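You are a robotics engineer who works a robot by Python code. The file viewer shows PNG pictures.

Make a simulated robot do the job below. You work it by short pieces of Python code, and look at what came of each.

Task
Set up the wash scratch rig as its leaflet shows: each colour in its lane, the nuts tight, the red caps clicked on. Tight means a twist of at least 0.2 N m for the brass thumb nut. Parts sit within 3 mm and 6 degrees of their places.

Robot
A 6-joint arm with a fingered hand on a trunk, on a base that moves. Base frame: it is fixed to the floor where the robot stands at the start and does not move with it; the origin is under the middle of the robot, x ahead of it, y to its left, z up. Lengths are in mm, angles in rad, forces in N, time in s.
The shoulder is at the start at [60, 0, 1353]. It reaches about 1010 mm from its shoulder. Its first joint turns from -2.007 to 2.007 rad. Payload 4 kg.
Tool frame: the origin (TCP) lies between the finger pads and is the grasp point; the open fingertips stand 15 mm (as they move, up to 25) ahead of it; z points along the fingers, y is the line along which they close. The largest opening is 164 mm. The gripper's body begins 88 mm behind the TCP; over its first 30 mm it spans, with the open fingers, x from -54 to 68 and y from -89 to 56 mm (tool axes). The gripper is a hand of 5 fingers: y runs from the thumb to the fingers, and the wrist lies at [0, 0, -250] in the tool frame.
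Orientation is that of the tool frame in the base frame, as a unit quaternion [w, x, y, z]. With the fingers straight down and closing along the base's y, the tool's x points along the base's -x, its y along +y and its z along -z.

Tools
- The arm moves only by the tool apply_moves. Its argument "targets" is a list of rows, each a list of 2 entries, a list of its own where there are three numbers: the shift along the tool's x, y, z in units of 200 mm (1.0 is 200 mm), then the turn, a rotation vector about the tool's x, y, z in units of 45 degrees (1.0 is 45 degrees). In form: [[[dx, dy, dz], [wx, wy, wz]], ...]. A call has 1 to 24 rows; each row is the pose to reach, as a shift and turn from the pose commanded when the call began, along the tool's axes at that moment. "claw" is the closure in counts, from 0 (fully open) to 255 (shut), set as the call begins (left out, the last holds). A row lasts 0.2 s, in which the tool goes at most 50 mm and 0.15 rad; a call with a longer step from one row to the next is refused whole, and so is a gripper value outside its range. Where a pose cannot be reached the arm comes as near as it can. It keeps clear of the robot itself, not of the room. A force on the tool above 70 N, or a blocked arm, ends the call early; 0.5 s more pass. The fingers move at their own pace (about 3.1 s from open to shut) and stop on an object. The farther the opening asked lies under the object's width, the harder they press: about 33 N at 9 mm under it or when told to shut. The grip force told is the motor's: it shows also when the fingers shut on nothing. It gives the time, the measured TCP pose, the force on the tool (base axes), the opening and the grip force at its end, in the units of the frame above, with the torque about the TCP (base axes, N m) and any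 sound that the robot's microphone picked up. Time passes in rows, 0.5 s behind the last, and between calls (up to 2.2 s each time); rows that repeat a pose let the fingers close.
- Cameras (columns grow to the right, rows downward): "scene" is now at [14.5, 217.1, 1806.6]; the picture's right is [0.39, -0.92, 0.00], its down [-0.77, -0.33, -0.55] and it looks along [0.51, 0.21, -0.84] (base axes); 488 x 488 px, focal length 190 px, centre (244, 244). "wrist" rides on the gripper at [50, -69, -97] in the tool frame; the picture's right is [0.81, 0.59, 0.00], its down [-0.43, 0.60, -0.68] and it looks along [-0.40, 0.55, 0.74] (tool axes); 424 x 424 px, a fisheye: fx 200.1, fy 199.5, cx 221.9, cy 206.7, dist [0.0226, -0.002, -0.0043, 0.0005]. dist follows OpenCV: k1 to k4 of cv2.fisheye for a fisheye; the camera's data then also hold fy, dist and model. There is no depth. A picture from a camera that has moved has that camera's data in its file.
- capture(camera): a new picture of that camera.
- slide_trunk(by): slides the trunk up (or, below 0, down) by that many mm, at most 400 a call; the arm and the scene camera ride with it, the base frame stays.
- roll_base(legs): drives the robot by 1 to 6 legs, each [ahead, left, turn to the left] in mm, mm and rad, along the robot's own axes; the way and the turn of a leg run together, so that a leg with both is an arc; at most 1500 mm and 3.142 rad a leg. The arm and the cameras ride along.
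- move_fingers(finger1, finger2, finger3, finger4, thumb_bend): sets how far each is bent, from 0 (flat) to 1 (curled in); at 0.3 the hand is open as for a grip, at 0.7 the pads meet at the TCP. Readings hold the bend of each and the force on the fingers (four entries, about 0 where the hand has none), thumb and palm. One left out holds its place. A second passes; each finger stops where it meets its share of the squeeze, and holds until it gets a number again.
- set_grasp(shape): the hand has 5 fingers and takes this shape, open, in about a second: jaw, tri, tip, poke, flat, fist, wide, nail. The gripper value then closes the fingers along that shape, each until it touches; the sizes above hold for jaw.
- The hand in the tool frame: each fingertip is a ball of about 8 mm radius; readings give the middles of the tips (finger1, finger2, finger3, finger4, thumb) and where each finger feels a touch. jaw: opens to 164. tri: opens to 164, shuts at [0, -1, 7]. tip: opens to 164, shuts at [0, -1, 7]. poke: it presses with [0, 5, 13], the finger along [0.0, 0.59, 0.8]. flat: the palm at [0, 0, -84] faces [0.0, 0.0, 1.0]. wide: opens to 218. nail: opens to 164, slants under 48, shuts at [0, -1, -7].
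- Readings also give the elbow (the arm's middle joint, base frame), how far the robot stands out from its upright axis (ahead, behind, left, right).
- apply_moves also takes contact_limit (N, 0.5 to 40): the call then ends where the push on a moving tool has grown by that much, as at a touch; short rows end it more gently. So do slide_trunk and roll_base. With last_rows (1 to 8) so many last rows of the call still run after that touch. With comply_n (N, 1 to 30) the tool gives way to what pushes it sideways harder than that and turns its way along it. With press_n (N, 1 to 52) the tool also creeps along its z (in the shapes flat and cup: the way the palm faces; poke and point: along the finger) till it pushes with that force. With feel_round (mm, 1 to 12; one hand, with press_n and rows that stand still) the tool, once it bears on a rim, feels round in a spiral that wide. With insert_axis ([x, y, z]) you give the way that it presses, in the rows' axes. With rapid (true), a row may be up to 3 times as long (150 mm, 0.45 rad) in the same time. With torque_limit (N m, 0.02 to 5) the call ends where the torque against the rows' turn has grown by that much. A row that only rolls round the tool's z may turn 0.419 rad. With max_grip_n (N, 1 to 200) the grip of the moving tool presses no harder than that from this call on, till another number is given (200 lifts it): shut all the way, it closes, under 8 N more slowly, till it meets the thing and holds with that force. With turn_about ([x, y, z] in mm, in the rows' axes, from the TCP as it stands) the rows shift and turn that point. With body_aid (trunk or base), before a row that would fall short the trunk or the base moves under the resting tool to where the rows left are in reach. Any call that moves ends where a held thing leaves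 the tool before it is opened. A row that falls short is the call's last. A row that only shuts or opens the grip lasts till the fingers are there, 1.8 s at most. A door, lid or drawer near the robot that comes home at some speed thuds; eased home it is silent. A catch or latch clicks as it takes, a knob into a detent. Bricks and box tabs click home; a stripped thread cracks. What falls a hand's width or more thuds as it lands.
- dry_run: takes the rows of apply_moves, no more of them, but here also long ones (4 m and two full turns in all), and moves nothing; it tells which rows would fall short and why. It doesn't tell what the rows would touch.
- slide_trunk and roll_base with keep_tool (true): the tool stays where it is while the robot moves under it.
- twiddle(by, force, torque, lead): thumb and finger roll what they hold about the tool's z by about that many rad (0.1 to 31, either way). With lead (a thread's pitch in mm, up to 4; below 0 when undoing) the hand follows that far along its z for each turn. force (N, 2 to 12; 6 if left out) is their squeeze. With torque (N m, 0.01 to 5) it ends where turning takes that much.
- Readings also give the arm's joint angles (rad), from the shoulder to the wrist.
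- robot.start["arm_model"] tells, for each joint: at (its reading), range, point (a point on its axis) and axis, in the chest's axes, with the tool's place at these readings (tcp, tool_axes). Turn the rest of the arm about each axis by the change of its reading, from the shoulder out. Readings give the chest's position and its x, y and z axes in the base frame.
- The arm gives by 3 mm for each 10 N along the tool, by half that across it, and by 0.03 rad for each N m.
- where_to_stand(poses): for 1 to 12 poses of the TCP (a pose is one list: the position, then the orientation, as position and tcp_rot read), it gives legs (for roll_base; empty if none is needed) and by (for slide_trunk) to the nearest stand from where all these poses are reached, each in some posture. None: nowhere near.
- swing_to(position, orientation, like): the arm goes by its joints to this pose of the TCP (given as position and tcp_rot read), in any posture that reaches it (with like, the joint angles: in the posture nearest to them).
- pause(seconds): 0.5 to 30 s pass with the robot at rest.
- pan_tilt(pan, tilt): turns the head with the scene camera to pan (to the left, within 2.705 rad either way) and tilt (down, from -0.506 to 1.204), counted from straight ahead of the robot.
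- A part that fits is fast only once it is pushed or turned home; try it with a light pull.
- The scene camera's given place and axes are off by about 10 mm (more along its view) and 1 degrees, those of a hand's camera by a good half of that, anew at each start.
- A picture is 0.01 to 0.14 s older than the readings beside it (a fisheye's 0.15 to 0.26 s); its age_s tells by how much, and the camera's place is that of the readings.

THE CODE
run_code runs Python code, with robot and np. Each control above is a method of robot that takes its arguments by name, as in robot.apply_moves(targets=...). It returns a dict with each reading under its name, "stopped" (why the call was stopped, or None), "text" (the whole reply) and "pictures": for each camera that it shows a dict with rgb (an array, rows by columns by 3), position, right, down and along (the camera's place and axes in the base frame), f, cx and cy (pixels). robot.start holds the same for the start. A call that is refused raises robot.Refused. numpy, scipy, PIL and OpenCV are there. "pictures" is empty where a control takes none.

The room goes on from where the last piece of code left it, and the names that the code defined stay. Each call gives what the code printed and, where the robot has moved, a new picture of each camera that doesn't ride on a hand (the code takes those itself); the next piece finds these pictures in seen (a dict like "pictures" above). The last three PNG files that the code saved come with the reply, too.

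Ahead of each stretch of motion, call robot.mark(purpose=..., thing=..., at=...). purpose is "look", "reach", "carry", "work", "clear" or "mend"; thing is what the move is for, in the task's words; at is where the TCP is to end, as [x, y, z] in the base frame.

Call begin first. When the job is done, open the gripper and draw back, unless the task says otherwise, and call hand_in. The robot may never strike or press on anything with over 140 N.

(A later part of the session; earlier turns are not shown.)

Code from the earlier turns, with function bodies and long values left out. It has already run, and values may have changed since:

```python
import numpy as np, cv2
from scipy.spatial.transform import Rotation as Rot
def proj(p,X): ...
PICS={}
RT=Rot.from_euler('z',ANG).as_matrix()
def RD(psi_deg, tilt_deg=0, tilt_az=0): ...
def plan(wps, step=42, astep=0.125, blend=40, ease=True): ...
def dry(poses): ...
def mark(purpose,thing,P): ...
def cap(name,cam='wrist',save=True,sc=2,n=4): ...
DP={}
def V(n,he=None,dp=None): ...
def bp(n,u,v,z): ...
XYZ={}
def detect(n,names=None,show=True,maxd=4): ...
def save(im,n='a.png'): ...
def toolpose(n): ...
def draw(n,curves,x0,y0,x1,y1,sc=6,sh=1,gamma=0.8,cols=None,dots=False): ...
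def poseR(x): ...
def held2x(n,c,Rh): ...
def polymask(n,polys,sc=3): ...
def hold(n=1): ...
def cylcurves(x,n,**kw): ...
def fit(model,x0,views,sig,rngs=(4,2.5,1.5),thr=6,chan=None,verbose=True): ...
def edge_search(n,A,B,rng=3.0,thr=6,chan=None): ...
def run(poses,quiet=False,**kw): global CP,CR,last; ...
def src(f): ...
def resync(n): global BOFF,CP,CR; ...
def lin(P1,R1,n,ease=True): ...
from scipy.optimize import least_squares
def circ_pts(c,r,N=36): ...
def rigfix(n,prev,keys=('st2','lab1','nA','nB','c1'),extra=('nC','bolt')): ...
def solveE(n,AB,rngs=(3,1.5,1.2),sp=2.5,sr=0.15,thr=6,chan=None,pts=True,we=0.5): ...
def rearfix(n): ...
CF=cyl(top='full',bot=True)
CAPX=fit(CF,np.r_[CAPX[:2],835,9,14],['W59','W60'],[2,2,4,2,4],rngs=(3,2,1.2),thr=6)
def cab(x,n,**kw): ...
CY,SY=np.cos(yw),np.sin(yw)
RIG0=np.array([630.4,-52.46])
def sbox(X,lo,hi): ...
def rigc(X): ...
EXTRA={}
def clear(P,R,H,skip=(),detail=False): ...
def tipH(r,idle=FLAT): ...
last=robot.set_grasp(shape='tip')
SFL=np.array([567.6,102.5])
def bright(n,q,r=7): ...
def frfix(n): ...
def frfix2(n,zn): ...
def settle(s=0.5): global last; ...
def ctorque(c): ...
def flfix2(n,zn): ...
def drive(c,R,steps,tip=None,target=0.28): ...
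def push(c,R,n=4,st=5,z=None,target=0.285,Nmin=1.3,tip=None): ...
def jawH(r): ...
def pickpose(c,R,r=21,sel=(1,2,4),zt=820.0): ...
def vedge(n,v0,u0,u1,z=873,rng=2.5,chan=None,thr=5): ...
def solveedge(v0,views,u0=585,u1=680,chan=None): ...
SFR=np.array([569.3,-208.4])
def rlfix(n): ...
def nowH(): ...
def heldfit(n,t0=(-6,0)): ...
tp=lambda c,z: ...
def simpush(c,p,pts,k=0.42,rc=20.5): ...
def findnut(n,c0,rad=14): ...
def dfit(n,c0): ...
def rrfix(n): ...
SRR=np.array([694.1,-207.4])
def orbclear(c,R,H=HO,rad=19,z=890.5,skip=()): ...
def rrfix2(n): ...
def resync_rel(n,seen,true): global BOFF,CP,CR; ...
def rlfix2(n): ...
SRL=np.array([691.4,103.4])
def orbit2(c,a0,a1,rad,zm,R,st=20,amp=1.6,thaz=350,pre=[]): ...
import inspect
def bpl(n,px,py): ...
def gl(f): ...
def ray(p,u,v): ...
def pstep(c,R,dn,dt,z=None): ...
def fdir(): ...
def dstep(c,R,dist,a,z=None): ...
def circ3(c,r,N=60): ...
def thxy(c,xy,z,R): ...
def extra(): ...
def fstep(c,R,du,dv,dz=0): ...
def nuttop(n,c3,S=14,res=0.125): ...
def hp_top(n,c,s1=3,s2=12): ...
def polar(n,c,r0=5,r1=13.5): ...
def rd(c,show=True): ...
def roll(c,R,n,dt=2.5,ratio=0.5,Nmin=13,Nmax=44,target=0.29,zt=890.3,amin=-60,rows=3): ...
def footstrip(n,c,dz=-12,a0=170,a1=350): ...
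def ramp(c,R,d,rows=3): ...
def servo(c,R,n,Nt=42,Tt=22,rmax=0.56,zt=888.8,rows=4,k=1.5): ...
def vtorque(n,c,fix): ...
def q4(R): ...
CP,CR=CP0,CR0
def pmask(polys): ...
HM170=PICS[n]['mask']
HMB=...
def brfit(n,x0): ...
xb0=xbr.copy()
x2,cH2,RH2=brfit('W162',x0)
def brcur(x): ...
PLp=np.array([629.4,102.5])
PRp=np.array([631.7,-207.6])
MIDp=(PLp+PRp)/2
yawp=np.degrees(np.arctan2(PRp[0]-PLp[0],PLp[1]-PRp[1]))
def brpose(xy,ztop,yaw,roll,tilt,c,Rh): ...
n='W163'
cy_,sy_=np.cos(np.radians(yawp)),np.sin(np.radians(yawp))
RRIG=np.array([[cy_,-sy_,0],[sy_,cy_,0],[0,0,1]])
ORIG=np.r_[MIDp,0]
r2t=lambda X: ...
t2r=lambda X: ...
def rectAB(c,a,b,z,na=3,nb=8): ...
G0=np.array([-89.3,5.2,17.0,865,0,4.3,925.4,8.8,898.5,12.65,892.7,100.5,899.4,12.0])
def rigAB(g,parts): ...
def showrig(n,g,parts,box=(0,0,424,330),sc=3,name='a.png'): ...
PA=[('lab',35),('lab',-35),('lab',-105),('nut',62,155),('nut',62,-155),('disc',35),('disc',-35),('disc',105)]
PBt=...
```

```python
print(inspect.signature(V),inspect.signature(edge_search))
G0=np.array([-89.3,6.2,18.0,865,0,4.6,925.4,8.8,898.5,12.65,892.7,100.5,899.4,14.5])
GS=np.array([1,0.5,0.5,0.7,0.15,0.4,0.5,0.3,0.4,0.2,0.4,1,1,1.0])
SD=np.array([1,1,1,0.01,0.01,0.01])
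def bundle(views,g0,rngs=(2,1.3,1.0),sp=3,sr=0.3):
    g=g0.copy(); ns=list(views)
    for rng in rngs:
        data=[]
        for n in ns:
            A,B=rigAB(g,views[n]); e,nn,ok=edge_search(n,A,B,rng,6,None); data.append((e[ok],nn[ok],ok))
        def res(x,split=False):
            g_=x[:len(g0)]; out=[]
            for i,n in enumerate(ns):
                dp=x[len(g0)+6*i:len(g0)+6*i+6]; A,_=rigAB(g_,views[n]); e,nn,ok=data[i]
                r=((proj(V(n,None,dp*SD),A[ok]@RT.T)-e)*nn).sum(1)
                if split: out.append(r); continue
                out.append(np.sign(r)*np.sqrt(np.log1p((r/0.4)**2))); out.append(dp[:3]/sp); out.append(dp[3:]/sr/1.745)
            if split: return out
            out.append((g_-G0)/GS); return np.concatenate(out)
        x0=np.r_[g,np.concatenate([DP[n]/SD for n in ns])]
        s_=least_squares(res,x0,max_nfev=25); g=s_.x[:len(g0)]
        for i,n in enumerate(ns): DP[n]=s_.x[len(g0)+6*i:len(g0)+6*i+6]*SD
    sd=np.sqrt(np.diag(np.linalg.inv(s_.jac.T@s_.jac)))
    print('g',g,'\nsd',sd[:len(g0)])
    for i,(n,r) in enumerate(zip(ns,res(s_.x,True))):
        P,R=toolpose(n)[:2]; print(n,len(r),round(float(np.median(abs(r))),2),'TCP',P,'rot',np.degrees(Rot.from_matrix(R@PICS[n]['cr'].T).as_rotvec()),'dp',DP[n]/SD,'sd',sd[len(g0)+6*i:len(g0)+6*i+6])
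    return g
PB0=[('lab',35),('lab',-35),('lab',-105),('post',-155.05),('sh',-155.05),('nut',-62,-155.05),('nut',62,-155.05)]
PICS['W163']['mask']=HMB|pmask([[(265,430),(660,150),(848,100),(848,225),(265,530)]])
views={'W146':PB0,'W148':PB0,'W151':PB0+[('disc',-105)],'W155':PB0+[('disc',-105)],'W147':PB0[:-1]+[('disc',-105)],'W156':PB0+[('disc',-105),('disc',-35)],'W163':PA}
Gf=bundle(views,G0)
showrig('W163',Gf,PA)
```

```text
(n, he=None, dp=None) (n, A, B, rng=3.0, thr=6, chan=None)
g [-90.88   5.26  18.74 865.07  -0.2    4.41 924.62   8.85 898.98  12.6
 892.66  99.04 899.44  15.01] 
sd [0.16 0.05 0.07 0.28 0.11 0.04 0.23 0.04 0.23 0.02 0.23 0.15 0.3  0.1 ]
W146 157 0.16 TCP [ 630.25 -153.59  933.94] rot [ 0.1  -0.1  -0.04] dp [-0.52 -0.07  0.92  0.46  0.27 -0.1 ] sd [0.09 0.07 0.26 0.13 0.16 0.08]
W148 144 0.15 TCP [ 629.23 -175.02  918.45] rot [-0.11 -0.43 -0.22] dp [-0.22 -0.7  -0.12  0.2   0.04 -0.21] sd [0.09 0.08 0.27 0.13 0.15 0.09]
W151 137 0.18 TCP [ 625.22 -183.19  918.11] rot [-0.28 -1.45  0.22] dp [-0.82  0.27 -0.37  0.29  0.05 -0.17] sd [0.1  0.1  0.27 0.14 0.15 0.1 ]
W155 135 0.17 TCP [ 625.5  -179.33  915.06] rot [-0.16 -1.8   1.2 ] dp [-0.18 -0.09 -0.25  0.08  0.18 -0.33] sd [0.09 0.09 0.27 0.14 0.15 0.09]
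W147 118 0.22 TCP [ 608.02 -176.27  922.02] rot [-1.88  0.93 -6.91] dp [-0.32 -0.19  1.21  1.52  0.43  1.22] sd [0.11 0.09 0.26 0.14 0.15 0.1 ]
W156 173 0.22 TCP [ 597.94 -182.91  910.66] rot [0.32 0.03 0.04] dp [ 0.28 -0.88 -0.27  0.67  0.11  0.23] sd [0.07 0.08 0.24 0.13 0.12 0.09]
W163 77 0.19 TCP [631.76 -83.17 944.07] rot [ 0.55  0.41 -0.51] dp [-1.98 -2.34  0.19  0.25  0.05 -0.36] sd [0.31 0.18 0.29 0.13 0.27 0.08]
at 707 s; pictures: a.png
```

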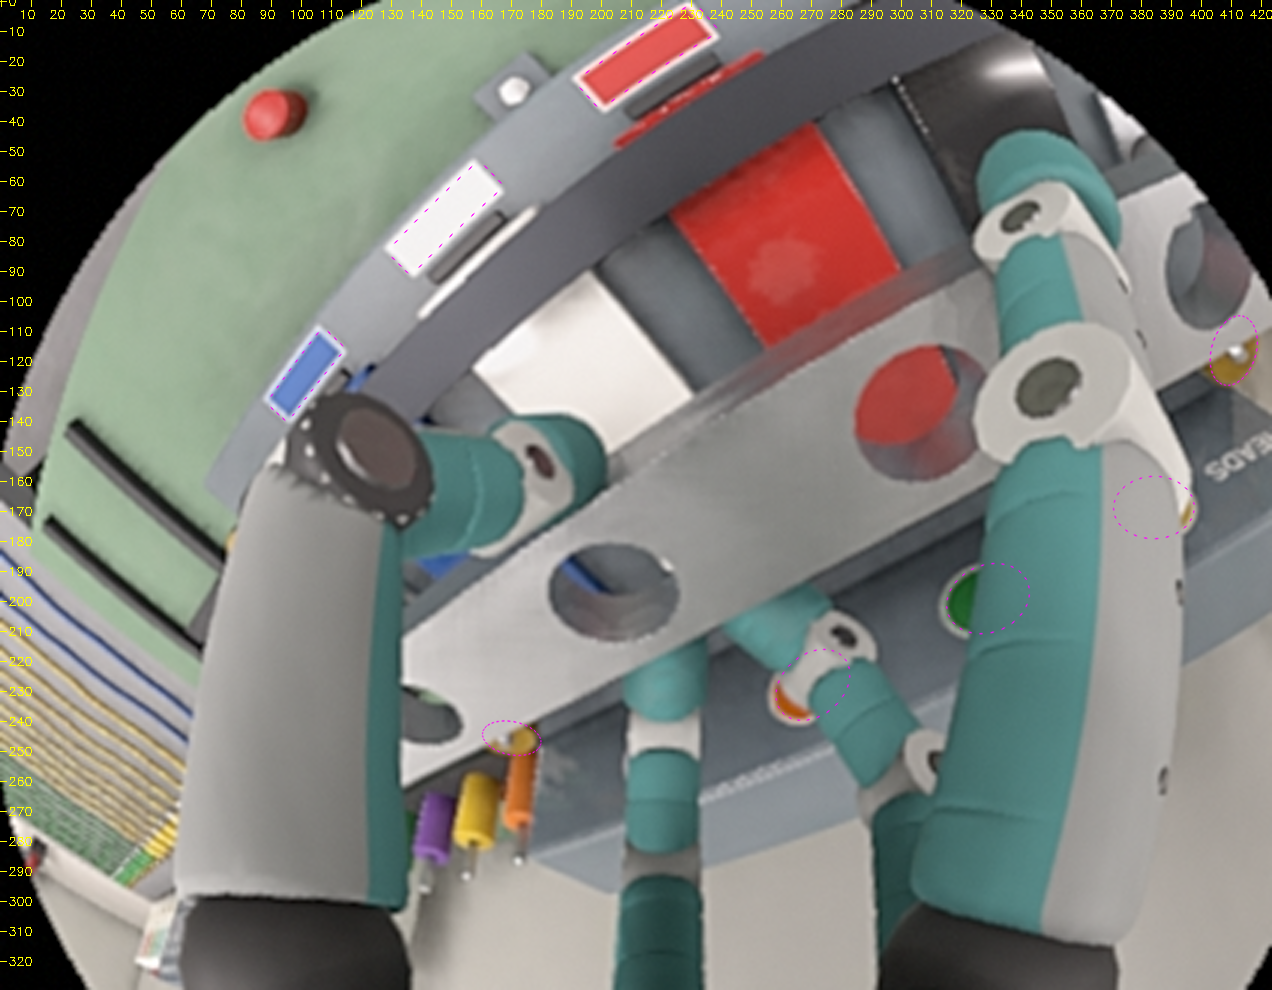

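```python
chroma=lambda pr: pr.max(-1)-pr.min(-1)
redch=lambda pr: pr[...,0]-0.5*(pr[...,1]+pr[...,2])
bluch=lambda pr: pr[...,2]-pr[...,0]
# g: label u, a_in, b_in, z, dv, post r, post z, sh r, sh z, nut r, nut z, disc u, disc z, disc r, a_out, b_out
G0=np.array([-89.5,4.7,16.3,865,0,4.4,925.2,8.8,898.7,12.62,892.7,100.0,899.4,12.3,6.2,18.0])
GS=np.array([1,0.5,0.5,0.7,0.15,0.4,0.4,0.3,0.4,0.2,0.4,1,1,1.0,0.5,0.5])
def partAB(g,p):
    if p[0]=='lab':
        w=p[1]==-35; AB=rectAB((g[0],p[1]+g[4]),g[14] if w else g[1],g[15] if w else g[2],g[3]); ch=None if w else (redch if p[1]==35 else bluch)
    elif p[0]=='post': AB=circ_pts(np.array([0,p[1],g[6]]),g[5],16); ch=None
    elif p[0]=='sh': AB=circ_pts(np.array([0,p[1],g[8]]),g[7],20); ch=None
    elif p[0]=='nut': AB=circ_pts(np.array([p[1],p[2],g[10]]),g[9],32); ch=None
    elif p[0]=='disc':
        a=np.linspace(0,2*np.pi,24,endpoint=False); f=lambda a:np.c_[np.full(24,g[11]),p[1]+g[13]*np.cos(a),g[12]+g[13]*np.sin(a)]; AB=(f(a),f(a+0.02)); ch=chroma
    return r2t(AB[0]),r2t(AB[1]),ch
def rigAB(g,parts):
    L=[partAB(g,p) for p in parts]; return np.vstack([l[0] for l in L]),np.vstack([l[1] for l in L])
def bundle(views,g0,rngs=(2.5,1.5,1.0),sp=3,sr=0.3,fixg=False):
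    g=g0.copy(); ns=list(views); Gp=g0 if fixg else G0; Gs=GS*(0.01 if fixg else 1)
    for rng in rngs:
        data=[]
        for n in ns:
            L=[edge_search(n,A,B,rng,6,ch) for A,B,ch in [partAB(g,p) for p in views[n]]]
            e,nn,ok=[np.concatenate([l[i] for l in L]) for i in range(3)]; data.append((e[ok],nn[ok],ok))
        def res(x,split=False):
            g_=x[:len(g0)]; out=[]
            for i,n in enumerate(ns):
                dp=x[len(g0)+6*i:len(g0)+6*i+6]; A,_=rigAB(g_,views[n]); e,nn,ok=data[i]
                r=((proj(V(n,None,dp*SD),A[ok]@RT.T)-e)*nn).sum(1)
                if split: out.append(r); continue
                out.append(np.sign(r)*np.sqrt(np.log1p((r/0.4)**2))); out.append(dp[:3]/sp); out.append(dp[3:]/sr/1.745)
            if split: return out
            out.append((g_-Gp)/Gs); return np.concatenate(out)
        x0=np.r_[g,np.concatenate([DP[n]/SD for n in ns])]
        s_=least_squares(res,x0,max_nfev=25); g=s_.x[:len(g0)]
        for i,n in enumerate(ns): DP[n]=s_.x[len(g0)+6*i:len(g0)+6*i+6]*SD
    sd=np.sqrt(np.diag(np.linalg.inv(s_.jac.T@s_.jac)))
    if not fixg: print('g',g,'\nsd',sd[:len(g0)])
    for i,(n,r) in enumerate(zip(ns,res(s_.x,True))):
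        P,R=toolpose(n)[:2]; print(n,len(r),round(float(np.median(abs(r))),2),'TCP',P,'rot',np.degrees(Rot.from_matrix(R@PICS[n]['cr'].T).as_rotvec()),'dp',DP[n]/SD,'sd',sd[len(g0)+6*i:len(g0)+6*i+6])
    return g
DP['W163']=np.array([-0.5,-1.2,-1,0,0,0])*SD
Gf=bundle(views,G0)
showrig('W163',Gf,PA)
```

```text
g [-90.4    4.19  16.73 864.8   -0.11   4.4  924.74   8.9  899.04  12.59
 892.85 100.06 899.49  14.05   5.7   18.45] 
sd [0.15 0.07 0.08 0.26 0.11 0.04 0.22 0.04 0.22 0.02 0.22 0.14 0.27 0.06
 0.09 0.12]
W146 157 0.14 TCP [ 630.25 -153.58  934.06] rot [ 0.05 -0.09 -0.03] dp [-0.53 -0.06  1.03  0.37  0.29 -0.08] sd [0.09 0.07 0.25 0.13 0.15 0.08]
W148 137 0.14 TCP [ 629.19 -175.02  918.51] rot [-0.14 -0.3  -0.12] dp [-0.26 -0.7  -0.05  0.16  0.26 -0.03] sd [0.09 0.08 0.25 0.13 0.15 0.08]
W151 142 0.2 TCP [ 625.22 -183.17  918.2 ] rot [-0.35 -1.36  0.27] dp [-0.82  0.29 -0.28  0.17  0.21 -0.08] sd [0.1  0.1  0.26 0.13 0.15 0.09]
W155 134 0.14 TCP [ 625.47 -179.34  915.14] rot [-0.17 -1.69  1.29] dp [-0.21 -0.1  -0.17  0.06  0.37 -0.17] sd [0.09 0.09 0.25 0.13 0.15 0.09]
W147 124 0.16 TCP [ 608.26 -176.13  921.89] rot [-2.4   0.86 -7.34] dp [-0.08 -0.06  1.08  0.6   0.36  0.49] sd [0.1  0.08 0.25 0.13 0.13 0.1 ]
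W156 175 0.15 TCP [ 598.   -182.8   910.77] rot [0.17 0.05 0.01] dp [ 0.34 -0.77 -0.17  0.4   0.14  0.18] sd [0.07 0.07 0.23 0.11 0.12 0.08]
W163 80 0.1 TCP [633.75 -82.18 943.8 ] rot [ 0.37  0.6  -0.35] dp [-0.   -1.36 -0.07 -0.07  0.38 -0.08] sd [0.26 0.16 0.26 0.1  0.21 0.07]
at 707 s; pictures: a.png
```

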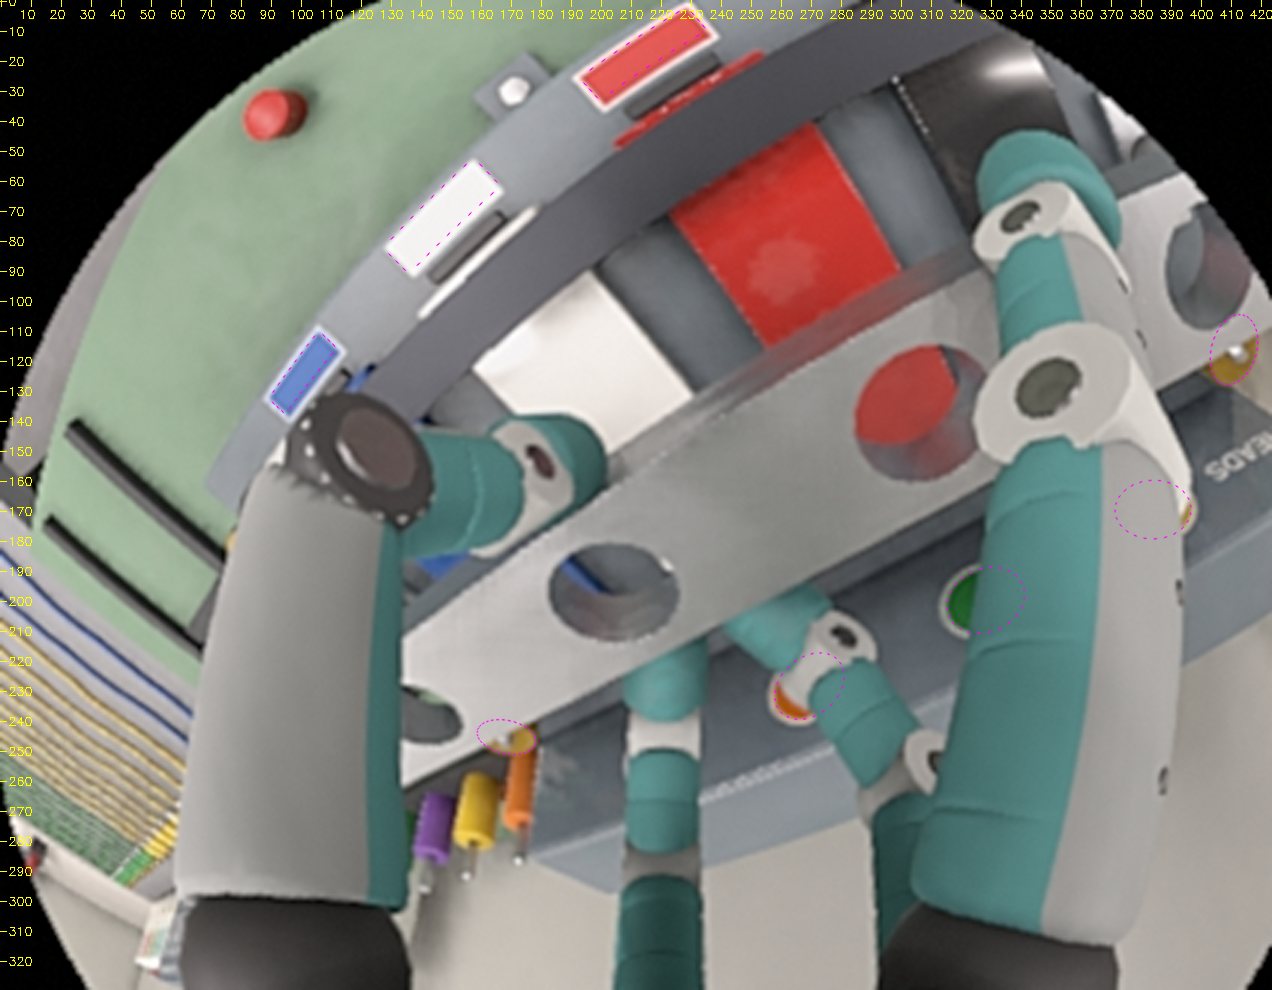

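```python
MRIG=PICS['W163']['mask']
def brstate(n,x0=None):
    PICS[n]['mask']=MRIG; bundle({n:PA},Gf,fixg=True)
    PICS[n]['mask']=HMB
    x,c,Rh=brfit(n,np.r_[held2x(n,cH2,RH2),xb0[6:]])
    R=poseR(x)
    for s_,p_ in ((155,PLp),(-155,PRp)):
        h=x[:3]+R@np.array([0,s_,-15.5]); print('  hole bottom - pin',h[:2]-p_,'z %.1f'%h[2])
    return x,c,Rh
x3,cH3,RH3=brstate('W163')
```

```text
W163 80 0.12 TCP [633.72 -82.19 943.81] rot [ 0.37  0.59 -0.35] dp [-0.03 -1.37 -0.07 -0.07  0.37 -0.07] sd [0.2  0.14 0.13 0.1  0.19 0.07]
x [627.2  -54.26 944.9    0.14   2.21  -0.21  41.21 341.06  15.55  13.3
   4.75] sd [0.1  0.11 0.15 0.09 0.29 0.11 0.   0.   0.   0.   0.  ] [('W163', 141, 0.19)]
  held c [27.95 -6.48 -0.72] ends z [945.5, 944.3]
  hole bottom - pin [-3.21 -1.82] z 928.8
  hole bottom - pin [-4.69 -1.72] z 930.0
at 707 s; pictures: none, as the robot has not moved
```

```python
resync('W163'); cH2,RH2=cH3,RH3
Pt,Rt=brpose(MIDp,944.6,yawp,1.0,-0.3,cH3,RH3); print(Pt-CP)
mark('carry','silver bridge',Pt)
run(lin(Pt,Rt,2)); settle()
n='W164'; cap(n,sc=2,save=False); DP[n]=DP['W163'].copy()
x4,cH4,RH4=brstate(n)
```

```text
resync [633.72 -82.19 943.81] BOFF [-0.37  1.28 -1.01]
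[ 3.51  1.74 -0.12]
t 707.4  pos [637.39 -79.59 943.2 ] err [ 0.16  0.86 -0.49] rerr [ 0.13 -0.35  0.27] F [-0.2  -0.34 -4.7 ] Tq [-0.14 -0.01  0.02] w 40.3 gf 30.2
   ['touch: [[94.0, -27.5, -1.2], [12.2, 12.9, 6.4], [-12.8, 12.1, 5.8], [-92.2, -25.6, -4.4], [0.2, -27.2, 6.6]]']
W164 69 0.11 TCP [637.48 -80.79 943.42] rot [ 0.03 -0.18  0.22] dp [ 0.1  -1.17  0.21 -0.18  0.22  0.09] sd [0.25 0.15 0.14 0.13 0.24 0.09]
x [630.75 -52.93 944.05   0.63   1.35  -0.25  41.21 341.06  15.55  13.3
   4.75] sd [0.1  0.12 0.15 0.1  0.28 0.12 0.   0.   0.   0.   0.  ] [('W164', 142, 0.19)]
  held c [27.93 -6.43 -0.44] ends z [944.7, 943.4]
  hole bottom - pin [-0.73 -0.52] z 927.9
  hole bottom - pin [ 0.4  -0.39] z 929.2
at 708 s; pictures: scene
```

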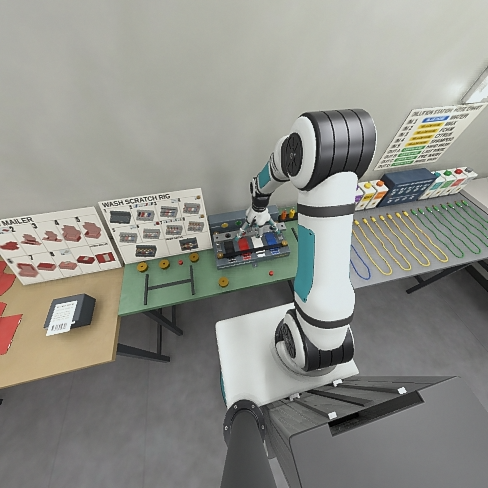

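```python
resync('W164'); cH2,RH2=cH4,RH4
Pt,Rt=brpose(MIDp+[0.1,0],936,yawp+0.05,1.1,-0.25,cH4,RH4)
run([(np.r_[Pt[:2],CP[2]-1.5],Rt)]+[(np.r_[Pt[:2],z_],Rt) for z_ in np.linspace(CP[2]-3,Pt[2],4)],contact_limit=2.5); settle()
print(RT.T@np.array(last['mean force']),RT.T@np.array(last['wrist_torque']))
n='W165'; cap(n,sc=2,save=False); DP[n]=DP['W164'].copy()
x5,cH5,RH5=brstate(n)
```

```text
resync [637.48 -80.79 943.42] BOFF [-0.11  0.98 -0.02]
t 709.2  pos [637.42 -80.31 933.1 ] err [ 0.12  0.12 -2.3 ] rerr [ 0.02 -0.22 -0.31] F [ 1.07 -0.75 -3.9 ] Tq [-0.11 -0.01  0.01] w 40.4 gf 29.5
   ['touch: [[95.6, -26.8, -1.4], [12.5, 13.2, 5.0], [-13.1, 12.8, 5.8], [-91.4, -25.3, -5.6], [-0.1, -27.1, 6.5]]']
[ 0.07  0.21 -4.37] [-0.14  0.01  0.02]
W165 76 0.12 TCP [637.64 -81.03 934.4 ] rot [ 0.01 -0.01 -0.23] dp [ 0.48 -0.25  0.02 -0.13  0.38  0.03] sd [0.18 0.13 0.13 0.11 0.19 0.07]
x [631.04 -53.08 934.98   0.32   1.16  -0.22  41.21 341.06  15.55  13.3
   4.75] sd [0.1  0.11 0.15 0.09 0.28 0.11 0.   0.   0.   0.   0.  ] [('W165', 139, 0.18)]
  held c [27.98 -6.5  -0.41] ends z [935.6, 934.4]
  hole bottom - pin [ 0.45 -0.64] z 918.9
  hole bottom - pin [-0.11 -0.54] z 920.1
at 710 s; pictures: scene
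```

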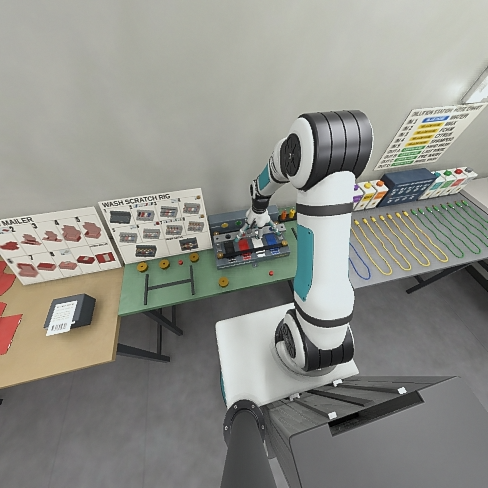

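```python
mark('carry','silver bridge',CP+[0,0,-21])
P0=CP.copy()
run([(P0+[0,0.3*min(1,d/8),-d],CR) for d in (4,8,12,15,17.5,19.5,21,22,23)],contact_limit=5); settle()
print(RT.T@np.array(last['mean force']),RT.T@np.array(last['wrist_torque']))
n='W166'; cap(n,sc=2); DP[n]=DP['W165'].copy()
x6,cH6,RH6=brstate(n)
```

```text
t 712.1 STOP pos [637.89 -80.7  914.2 ] err [ 0.58 -0.57 -0.02] rerr [ 0.06 -0.07 -0.31] F [ 0.47 -0.39 -2.9 ] Tq [ 0.01  0.   -0.02] w 39.9 gf 29.6
   ['touch: [[95.3, -27.1, -0.3], [13.4, 13.8, 5.9], [-12.9, 12.8, 5.7], [-92.3, -25.4, -4.4], [0.4, -27.3, 6.3]]', "stopped in row 9: the force on the tool changed by as much as was asked; the commanded pose now lies on the row's line, as far along as the tool got"]
[ 0.17 -0.19 -2.56] [ 0.02  0.03 -0.02]
W166 87 0.12 TCP [637.34 -80.69 914.77] rot [ 0.1   0.09 -0.26] dp [-0.16 -0.83  0.25 -0.26  0.51  0.19] sd [0.14 0.1  0.11 0.1  0.16 0.07]
x [630.79 -52.65 915.57   0.27   0.99   0.06  41.21 341.06  15.55  13.3
   4.75] sd [0.1  0.12 0.14 0.09 0.28 0.11 0.   0.   0.   0.   0.  ] [('W166', 143, 0.17)]
  held c [28.07 -6.44 -0.58] ends z [915.4, 915.7]
  hole bottom - pin [ 0.4  -0.13] z 900.2
  hole bottom - pin [-0.44 -0.03] z 899.9
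at 713 s; pictures: scene, W166.png
```

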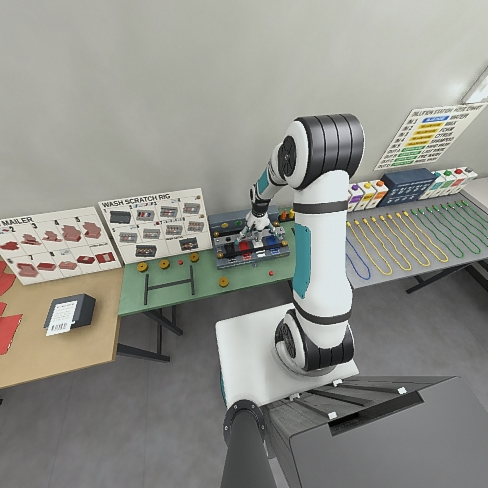

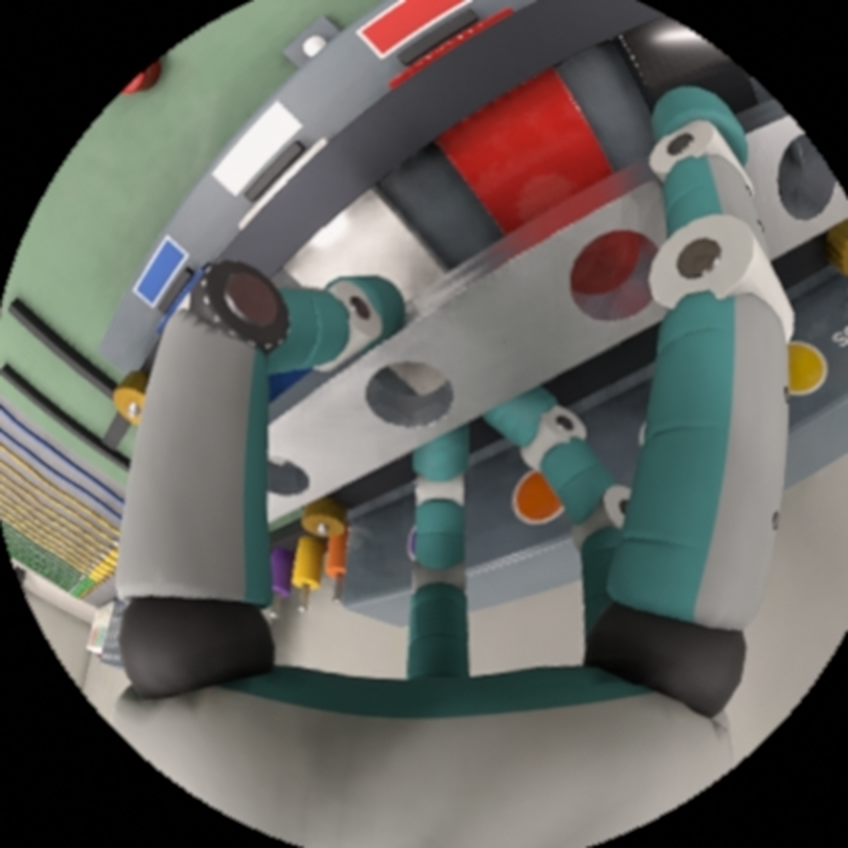

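```python
resync('W166')
EXTRA['bridge']=lambda X: sbox(rigc(X),(-20.6,-170.5,900),(20.6,170.5,915.6))
C1=np.array([458.8,-115.85]); C2=np.array([605.9,294.9]); R0=RD(0.4)
Pc=np.r_[C1,820+15.5+1]
print(clear(Pc,R0,tipH(21.5),skip=('c1','table'),detail=True),clear(Pc,R0,tipH(17.5,idle=(90,5)),skip=('c1','table'),detail=True),CAPX)
mark('clear','silver bridge',CP+[0,0,30])
run(hold(1),claw=170); print(last['fingertips'],last['touch'] if 'touch' in last else None)
```

```text
resync [637.34 -80.69 914.77] BOFF [ 0.55 -0.01 -0.57]
{} {} [ 458.79 -115.85  831.92    9.26   13.39]
t 714.1  pos [638.81 -80.32 914.8 ] err [1.47 0.37 0.03] rerr [ 0.17 -0.3  -0.14] F [0.25 0.43 0.1 ] Tq [0.03 0.01 0.02] w 57.9 gf 0.0
   ['mean force: [-0.52, -0.2, -0.54]']
[[111.6, -36.2, -10.6], [21.5, 29.4, 5.9], [-20.4, 28.8, 6.6], [-113.5, -35.9, -12.4], [0.8, -38.1, 6.1]] None
at 714 s; pictures: scene
```

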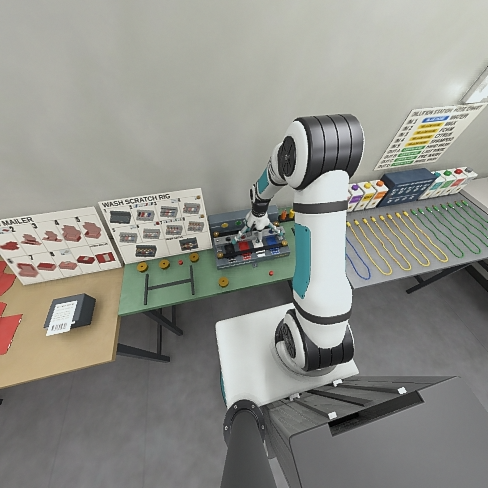

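```python
wps=[(CP+[0,0,30],R0),(np.r_[C1+[22,3],930],R0),(np.r_[C1,866],R0)]
ps=plan(wps,blend=25)
print([round(float(clear(P_,R_,tipH(35.4))),1) for P_,R_ in ps]); dry(ps)
mark('reach','red cap',Pc)
run(ps); settle()
n='W167'; cap(n,sc=2)
```

```text
[3.4, 12.2, 11.0, 37.1, 47.9, 35.8, 26.8, 25.9]
every row is in reach
fingertips at the last pose, as now bent (base frame): [[365.0, 213.0, 874.0], [468.0, 169.0, 859.0], [490.0, 133.0, 858.0], [482.0, 20.0, 877.0], [421.0, 116.0, 857.0]]
t 716.1  pos [ 460.37 -115.45  863.8 ] err [ 1.57  0.4  -2.2 ] rerr [ 0.11 -0.2   0.23] F [-0.22  0.02  0.1 ] Tq [-0.01  0.01  0.01] w 55.1 gf 0.2
at 717 s; pictures: scene, W167.png
```

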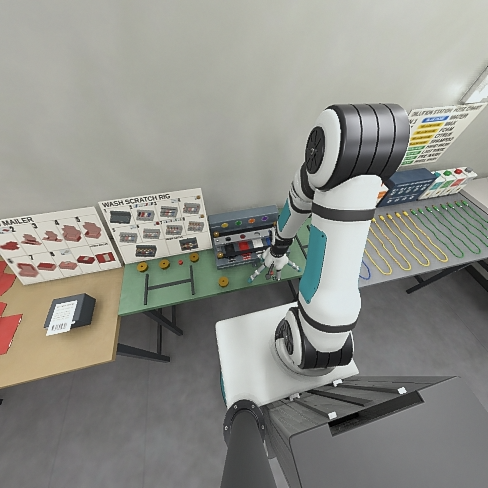

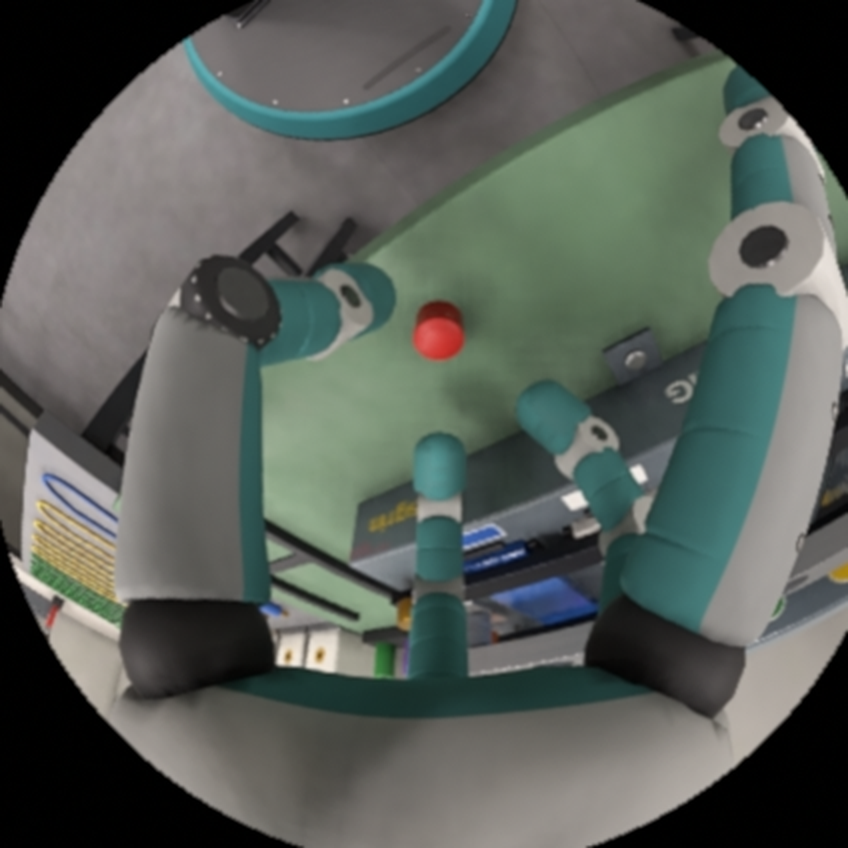

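```python
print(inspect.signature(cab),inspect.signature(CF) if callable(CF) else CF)
n='W167'; PICS[n]['mask']=HM170; DP[n]=DP['W166'].copy()
print(toolpose(n)[0])
xc=fit(CF,CAPX,[n],[5,5,2,0,0],rngs=(6,3,1.5,1.2),chan=redch)
P_,R_=toolpose(n)[:2]; print('rel',xc[:3]-P_)
xc2=fit(CF,np.r_[xc[:2],832.5,CAPX[3:]],[n],[5,5,0,0.3,1],rngs=(3,1.5,1.2),chan=redch); print('rel',xc2[:3]-P_)
save(draw(n,cylcurves(xc,n),195,140,245,190,sc=14),'a.png')
```

```text
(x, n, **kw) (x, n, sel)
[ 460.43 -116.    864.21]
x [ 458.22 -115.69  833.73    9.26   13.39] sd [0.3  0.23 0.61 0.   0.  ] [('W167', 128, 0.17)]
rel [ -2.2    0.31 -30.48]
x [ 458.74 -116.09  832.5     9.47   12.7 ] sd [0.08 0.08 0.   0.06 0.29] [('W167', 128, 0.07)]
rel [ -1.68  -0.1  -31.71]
at 717 s; pictures: a.png
```

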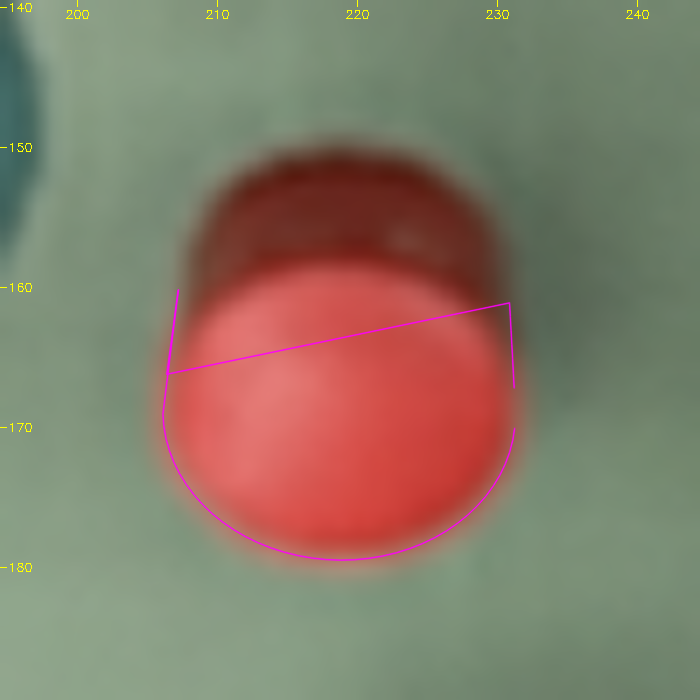

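```python
resync_rel(n,xc2[:3],np.r_[C1,832.5])
P0=CP.copy(); zs=[857,850,844,840,837.5,836,835,834,833]
run([(np.r_[C1+(P0[:2]-C1)*max(0,1-(P0[2]-z_)/12),z_],R0) for z_ in zs],claw=211,contact_limit=4)
print(CP,last['touch'] if 'touch' in last else None,last['fingertips'])
```

```text
resync [ 460.48 -115.75  864.21] [ 0.02  0.34 -0.11]
t 719.2 STOP pos [ 457.56 -115.29  836.1 ] err [-1.24  0.56 -0.11] rerr [-0.04 -0.16 -0.29] F [0.19 0.12 0.3 ] Tq [ 0.01 -0.01  0.  ] w 28.0 gf 0.1
   ["stopped in row 9: the force on the tool changed by as much as was asked; the commanded pose now lies on the row's line, as far along as the tool got"]
[ 458.8  -115.85  836.21] None [[113.3, -37.5, -11.1], [12.6, 17.6, 7.6], [-12.5, 18.3, 5.3], [-110.3, -36.0, -8.5], [0.4, -21.9, 6.9]]
at 719 s; pictures: scene
```

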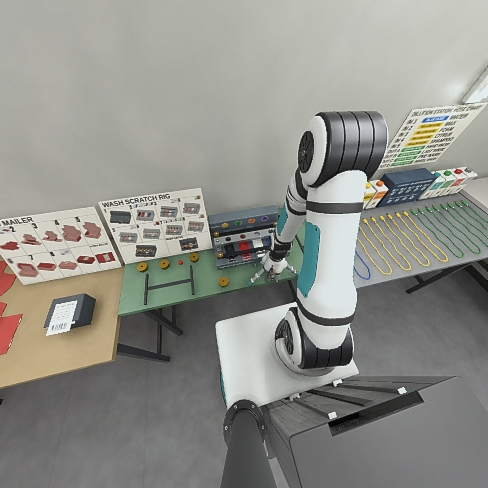

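```python
run([(CP+[0.8,-0.3,-0.6],R0)]+[(CP+[0.8,-0.3,-0.6],R0)]*4,claw=255,max_grip_n=14); print(last['fingertips'],last['finger forces'])
n='W168'; cap(n,sc=2)
```

```text
t 720.6  pos [ 459.88 -114.69  835.4 ] err [ 0.28  1.46 -0.21] rerr [-0.04 -0.16 -0.29] F [-0.27 -0.65  1.2 ] Tq [-0.    0.01  0.  ] w 14.8 gf 14.2
   ['mean force: [0.01, -0.19, 2.64]', 'touch: [-, [6.1, 7.1, 4.9], [-5.2, 7.3, 6.2], -, [0.2, -9.9, 7.3]]']
[[104.7, -35.8, -3.3], [9.2, 12.1, 6.4], [-8.2, 12.3, 5.3], [-103.1, -33.2, -2.0], [0.3, -13.8, 5.6]] [0.0, 7.7, 8.0, 0.0, 14.4, 0.0]
at 721 s; pictures: scene, W168.png
```

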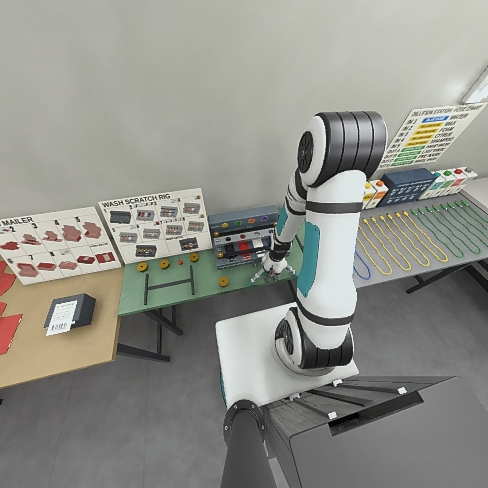

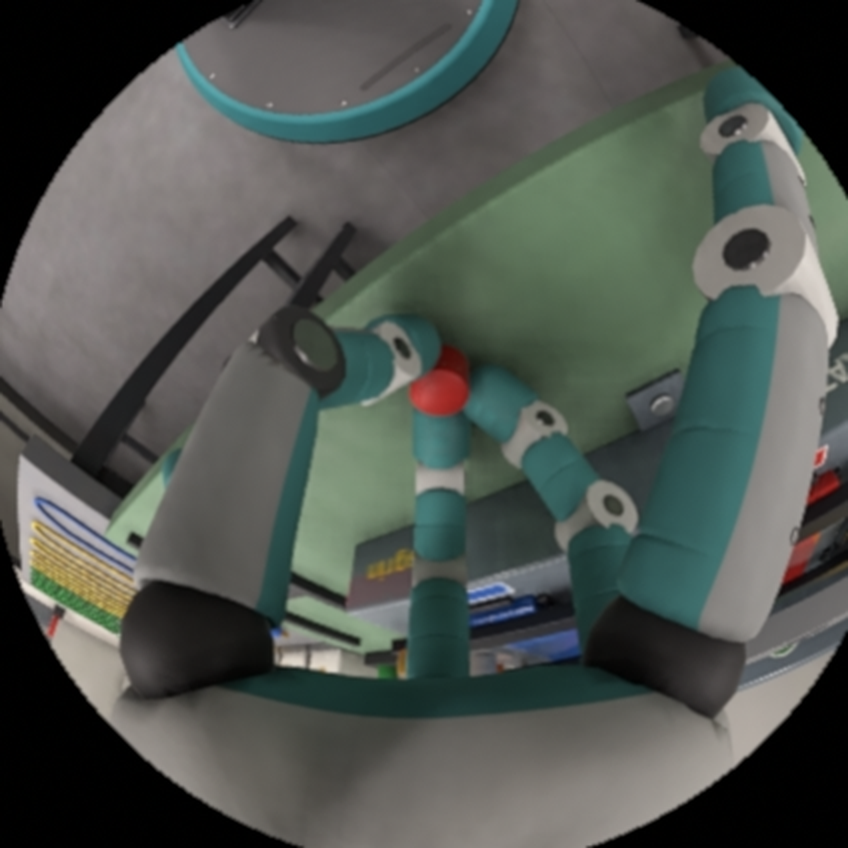

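```python
PCP=[[(115,848),(120,600),(135,570),(250,340),(275,305),(320,305),(345,330),(375,318),(420,314),(440,335),(438,365),(412,385),(405,400),(320,410),(285,620),(275,670),(410,675),(412,410),(440,418),(467,405),(470,372),(495,365),(525,380),(570,420),(620,480),(645,510),(695,320),(692,260),(712,220),(700,130),(705,85),(735,65),(800,110),(848,330),(848,848)],[(465,410),(500,450),(555,535),(575,600),(590,670),(640,670),(640,500),(540,400)]]
n='W168'; polymask(n,PCP,sc=2); HMC=PICS[n]['mask']; DP[n]=DP['W167'].copy()
CAPG=np.array([0,0,832.5,9.4,12.8])
PICS[n]['mask']=None
mark('carry','red cap',np.r_[PRp,935])
Ph=np.r_[PRp,951]
wps=[(CP+[0,0,60],R0),(np.array([505,-140,962.]),R0),(Ph+[-5,3,12],R0),(Ph,R0)]
ps=plan(wps,step=38,blend=30)
print([round(float(clear(P_,R_,tipH(15,idle=(90,5)),skip=('c1',))),1) for P_,R_ in ps])
run(ps); settle(); print(last['fingertips'],last['finger forces'])
n='W169'; cap(n,sc=2)
```

```text
[15.8, 42.8, 55.5, 67.3, 70.7, 56.7, 37.3, 23.0, 19.1, 13.1]
t 723.2  pos [ 629.39 -208.99  952.8 ] err [-2.31 -1.39  1.8 ] rerr [-0.03 -0.41 -0.29] F [-0.18 -0.7  -0.2 ] Tq [0.   0.   0.01] w 14.7 gf 13.9
   ['touch: [-, [5.9, 6.9, 5.0], [-7.1, 7.0, 5.6], -, [-1.9, -8.5, 6.6]]']
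[[89.1, -28.3, 5.6], [8.3, 11.4, 6.7], [-8.8, 12.1, 5.2], [-97.9, -32.0, 1.2], [0.3, -13.8, 5.6]] [0.0, 7.6, 8.1, 0.2, 13.4, 0.1]
at 724 s; pictures: scene, W169.png
```

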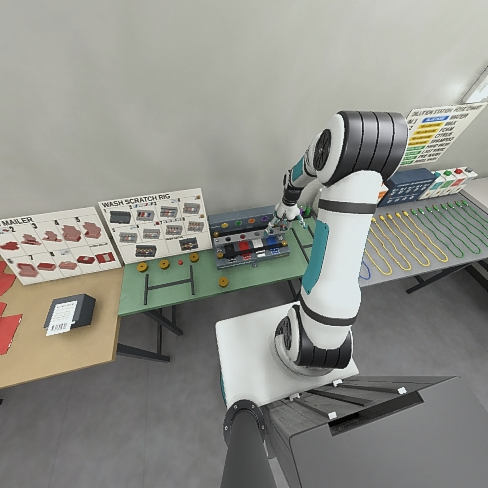

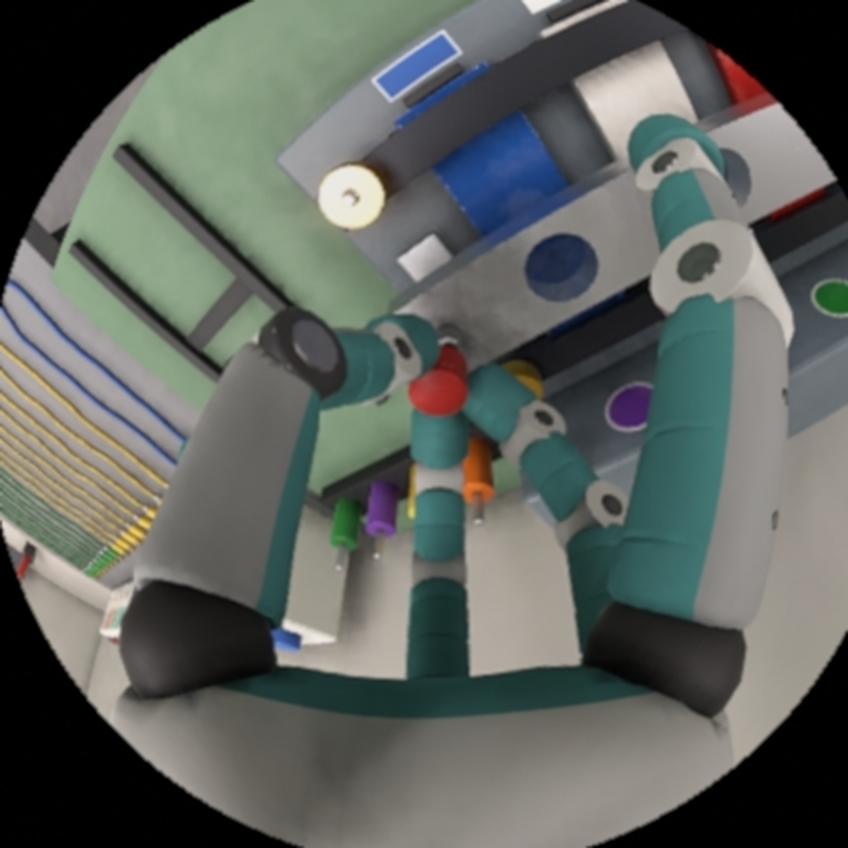

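```python
_partAB=partAB
def partAB(g,p):
    if p[0]=='hole':
        AB=circ_pts(np.array([0,p[1],915.5]),13.3,30); return r2t(AB[0]),r2t(AB[1]),None
    return _partAB(g,p)
n='W169'; PICS[n]['mask']=HMC|pmask([[(625,110),(730,110),(760,230),(800,330),(640,330)]]); MC2=PICS[n]['mask']; DP[n]=DP['W166'].copy()
PC=[('lab',-105),('nut',-62,-155.05),('disc',-105),('disc',-35),('hole',-105)]
bundle({n:PC},Gf,rngs=(4,2.5,1.5,1.0),fixg=True)
showrig(n,Gf,PC+[('post',-155.05)],box=(130,0,424,260),sc=4)
def capcurves(n,c3,ax=np.array([0,0,1.]),r=9.3,h=12.8):
    return [circ3(c3,r),circ3(c3-[0,0,h],r)]
ims=[]
for n_ in ['W168','W169']:
    P_,R_=toolpose(n_)[:2]; c3=P_+R_@np.array([0,0.5,3.0])
    ims.append(draw(n_,capcurves(n_,c3)+[circ3(np.r_[PRp,925],4.6),circ3(np.r_[PRp,915.5],5.3)],198,155,244,215,sc=12))
save(np.concatenate(ims,1),'b.png')
```

```text
W169 93 0.12 TCP [ 629.2  -209.14  952.92] rot [-0.09 -0.45 -0.21] dp [-0.17 -0.6   0.27 -0.07 -0.04  0.04] sd [0.12 0.18 0.18 0.3  0.15 0.12]
at 724 s; pictures: a.png, b.png
```

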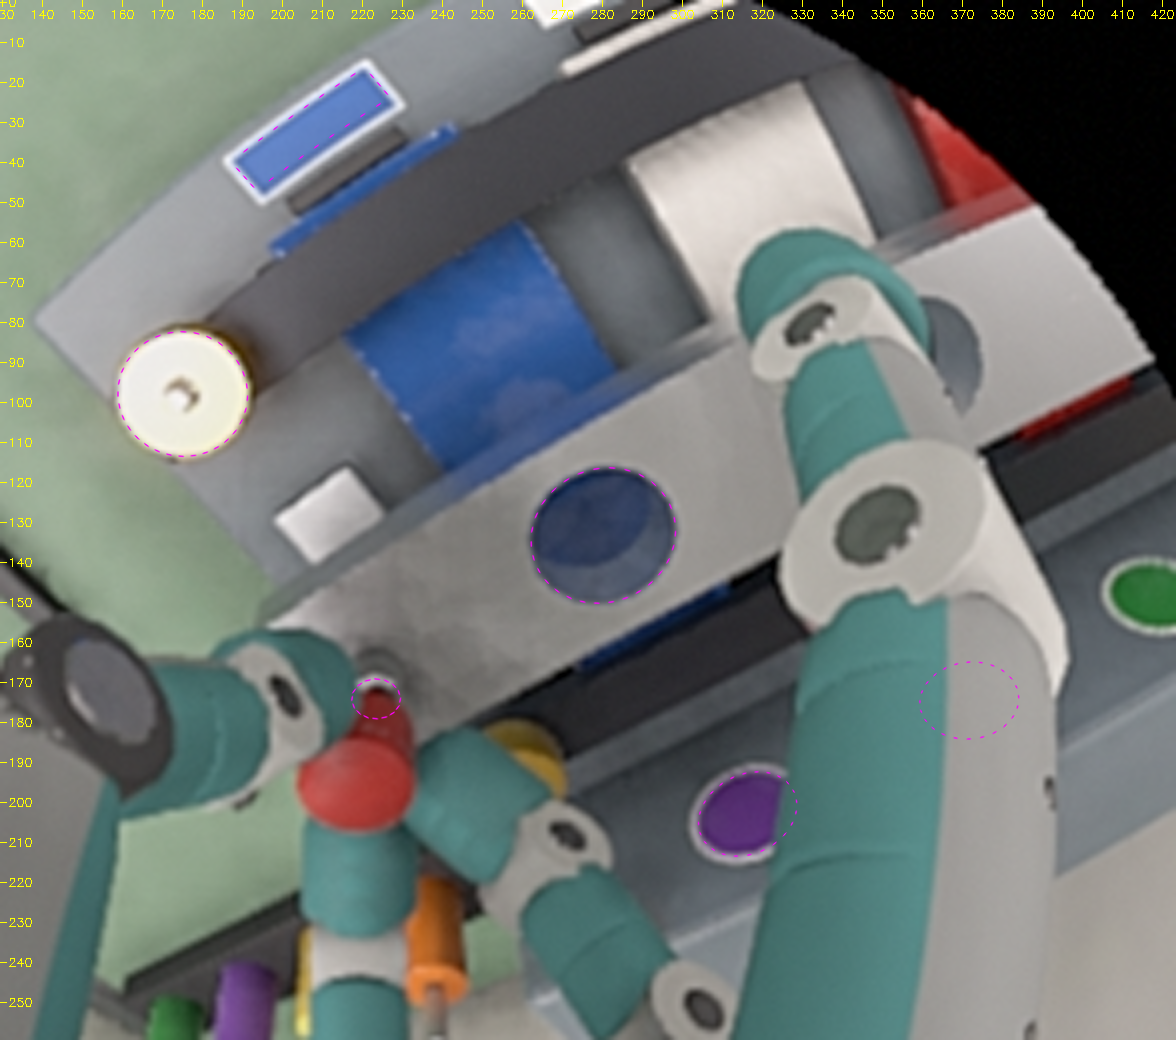

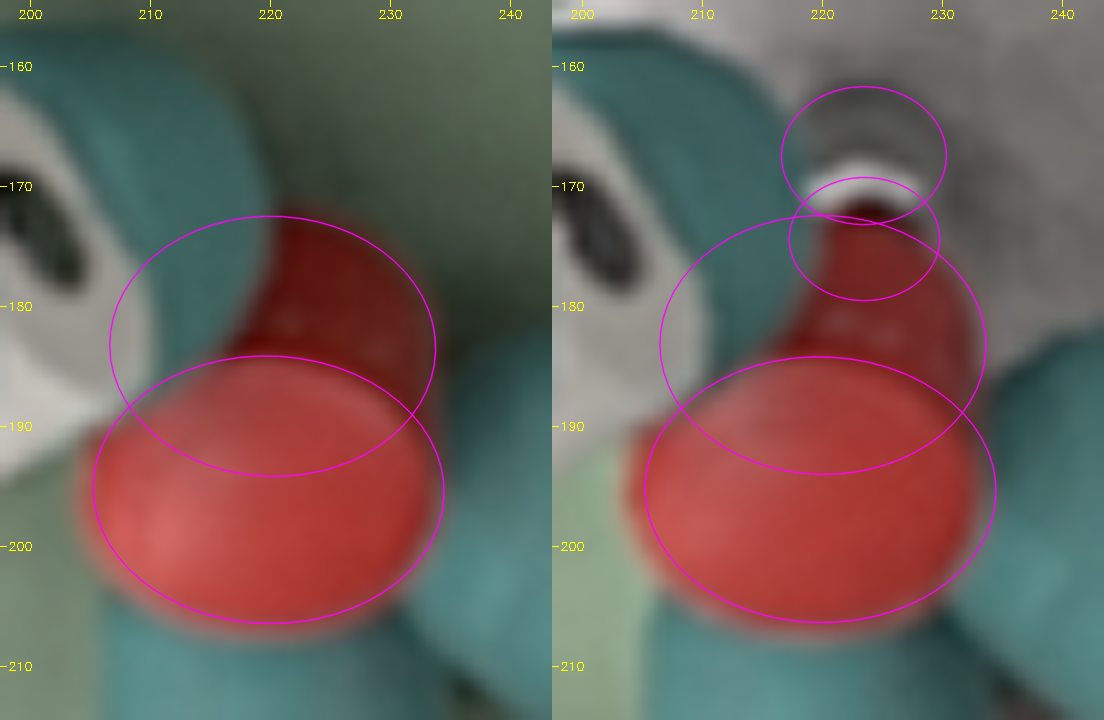

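```python
resync('W169'); cC=np.array([-0.5,0.1,0])
Pt=np.r_[PRp,943.8]-R0@cC
run(lin(Pt,R0,3)); settle()
n='W170'; cap(n,sc=2,save=False); PICS[n]['mask']=MC2; DP[n]=DP['W169'].copy()
bundle({n:PC},Gf,rngs=(3,1.5,1.0),fixg=True)
P_,R_=toolpose(n)[:2]; print('cap bottom - pin',P_+R_@np.array([-0.5,0.1,15.8])-np.r_[PRp,925])
```

```text
resync [ 629.2  -209.14  952.92] BOFF [ 0.25  0.23 -0.12]
t 724.8  pos [ 631.1  -205.13  943.2 ] err [-0.49  1.98 -0.6 ] rerr [ 0.14  0.21 -0.23] F [ 0.53 -0.08 -0.5 ] Tq [ 0.04 -0.01  0.01] w 14.7 gf 14.4
   ['touch: [-, [5.8, 6.7, 5.5], [-7.2, 7.4, 6.0], -, [-0.2, -9.0, 6.2]]']
W170 92 0.12 TCP [ 630.9  -206.56  943.51] rot [ 0.04  0.11 -0.24] dp [-0.39 -0.49  0.23 -0.17 -0.17  0.02] sd [0.1  0.15 0.16 0.3  0.14 0.12]
cap bottom - pin [-0.73  0.55  2.71]
at 725 s; pictures: scene
```

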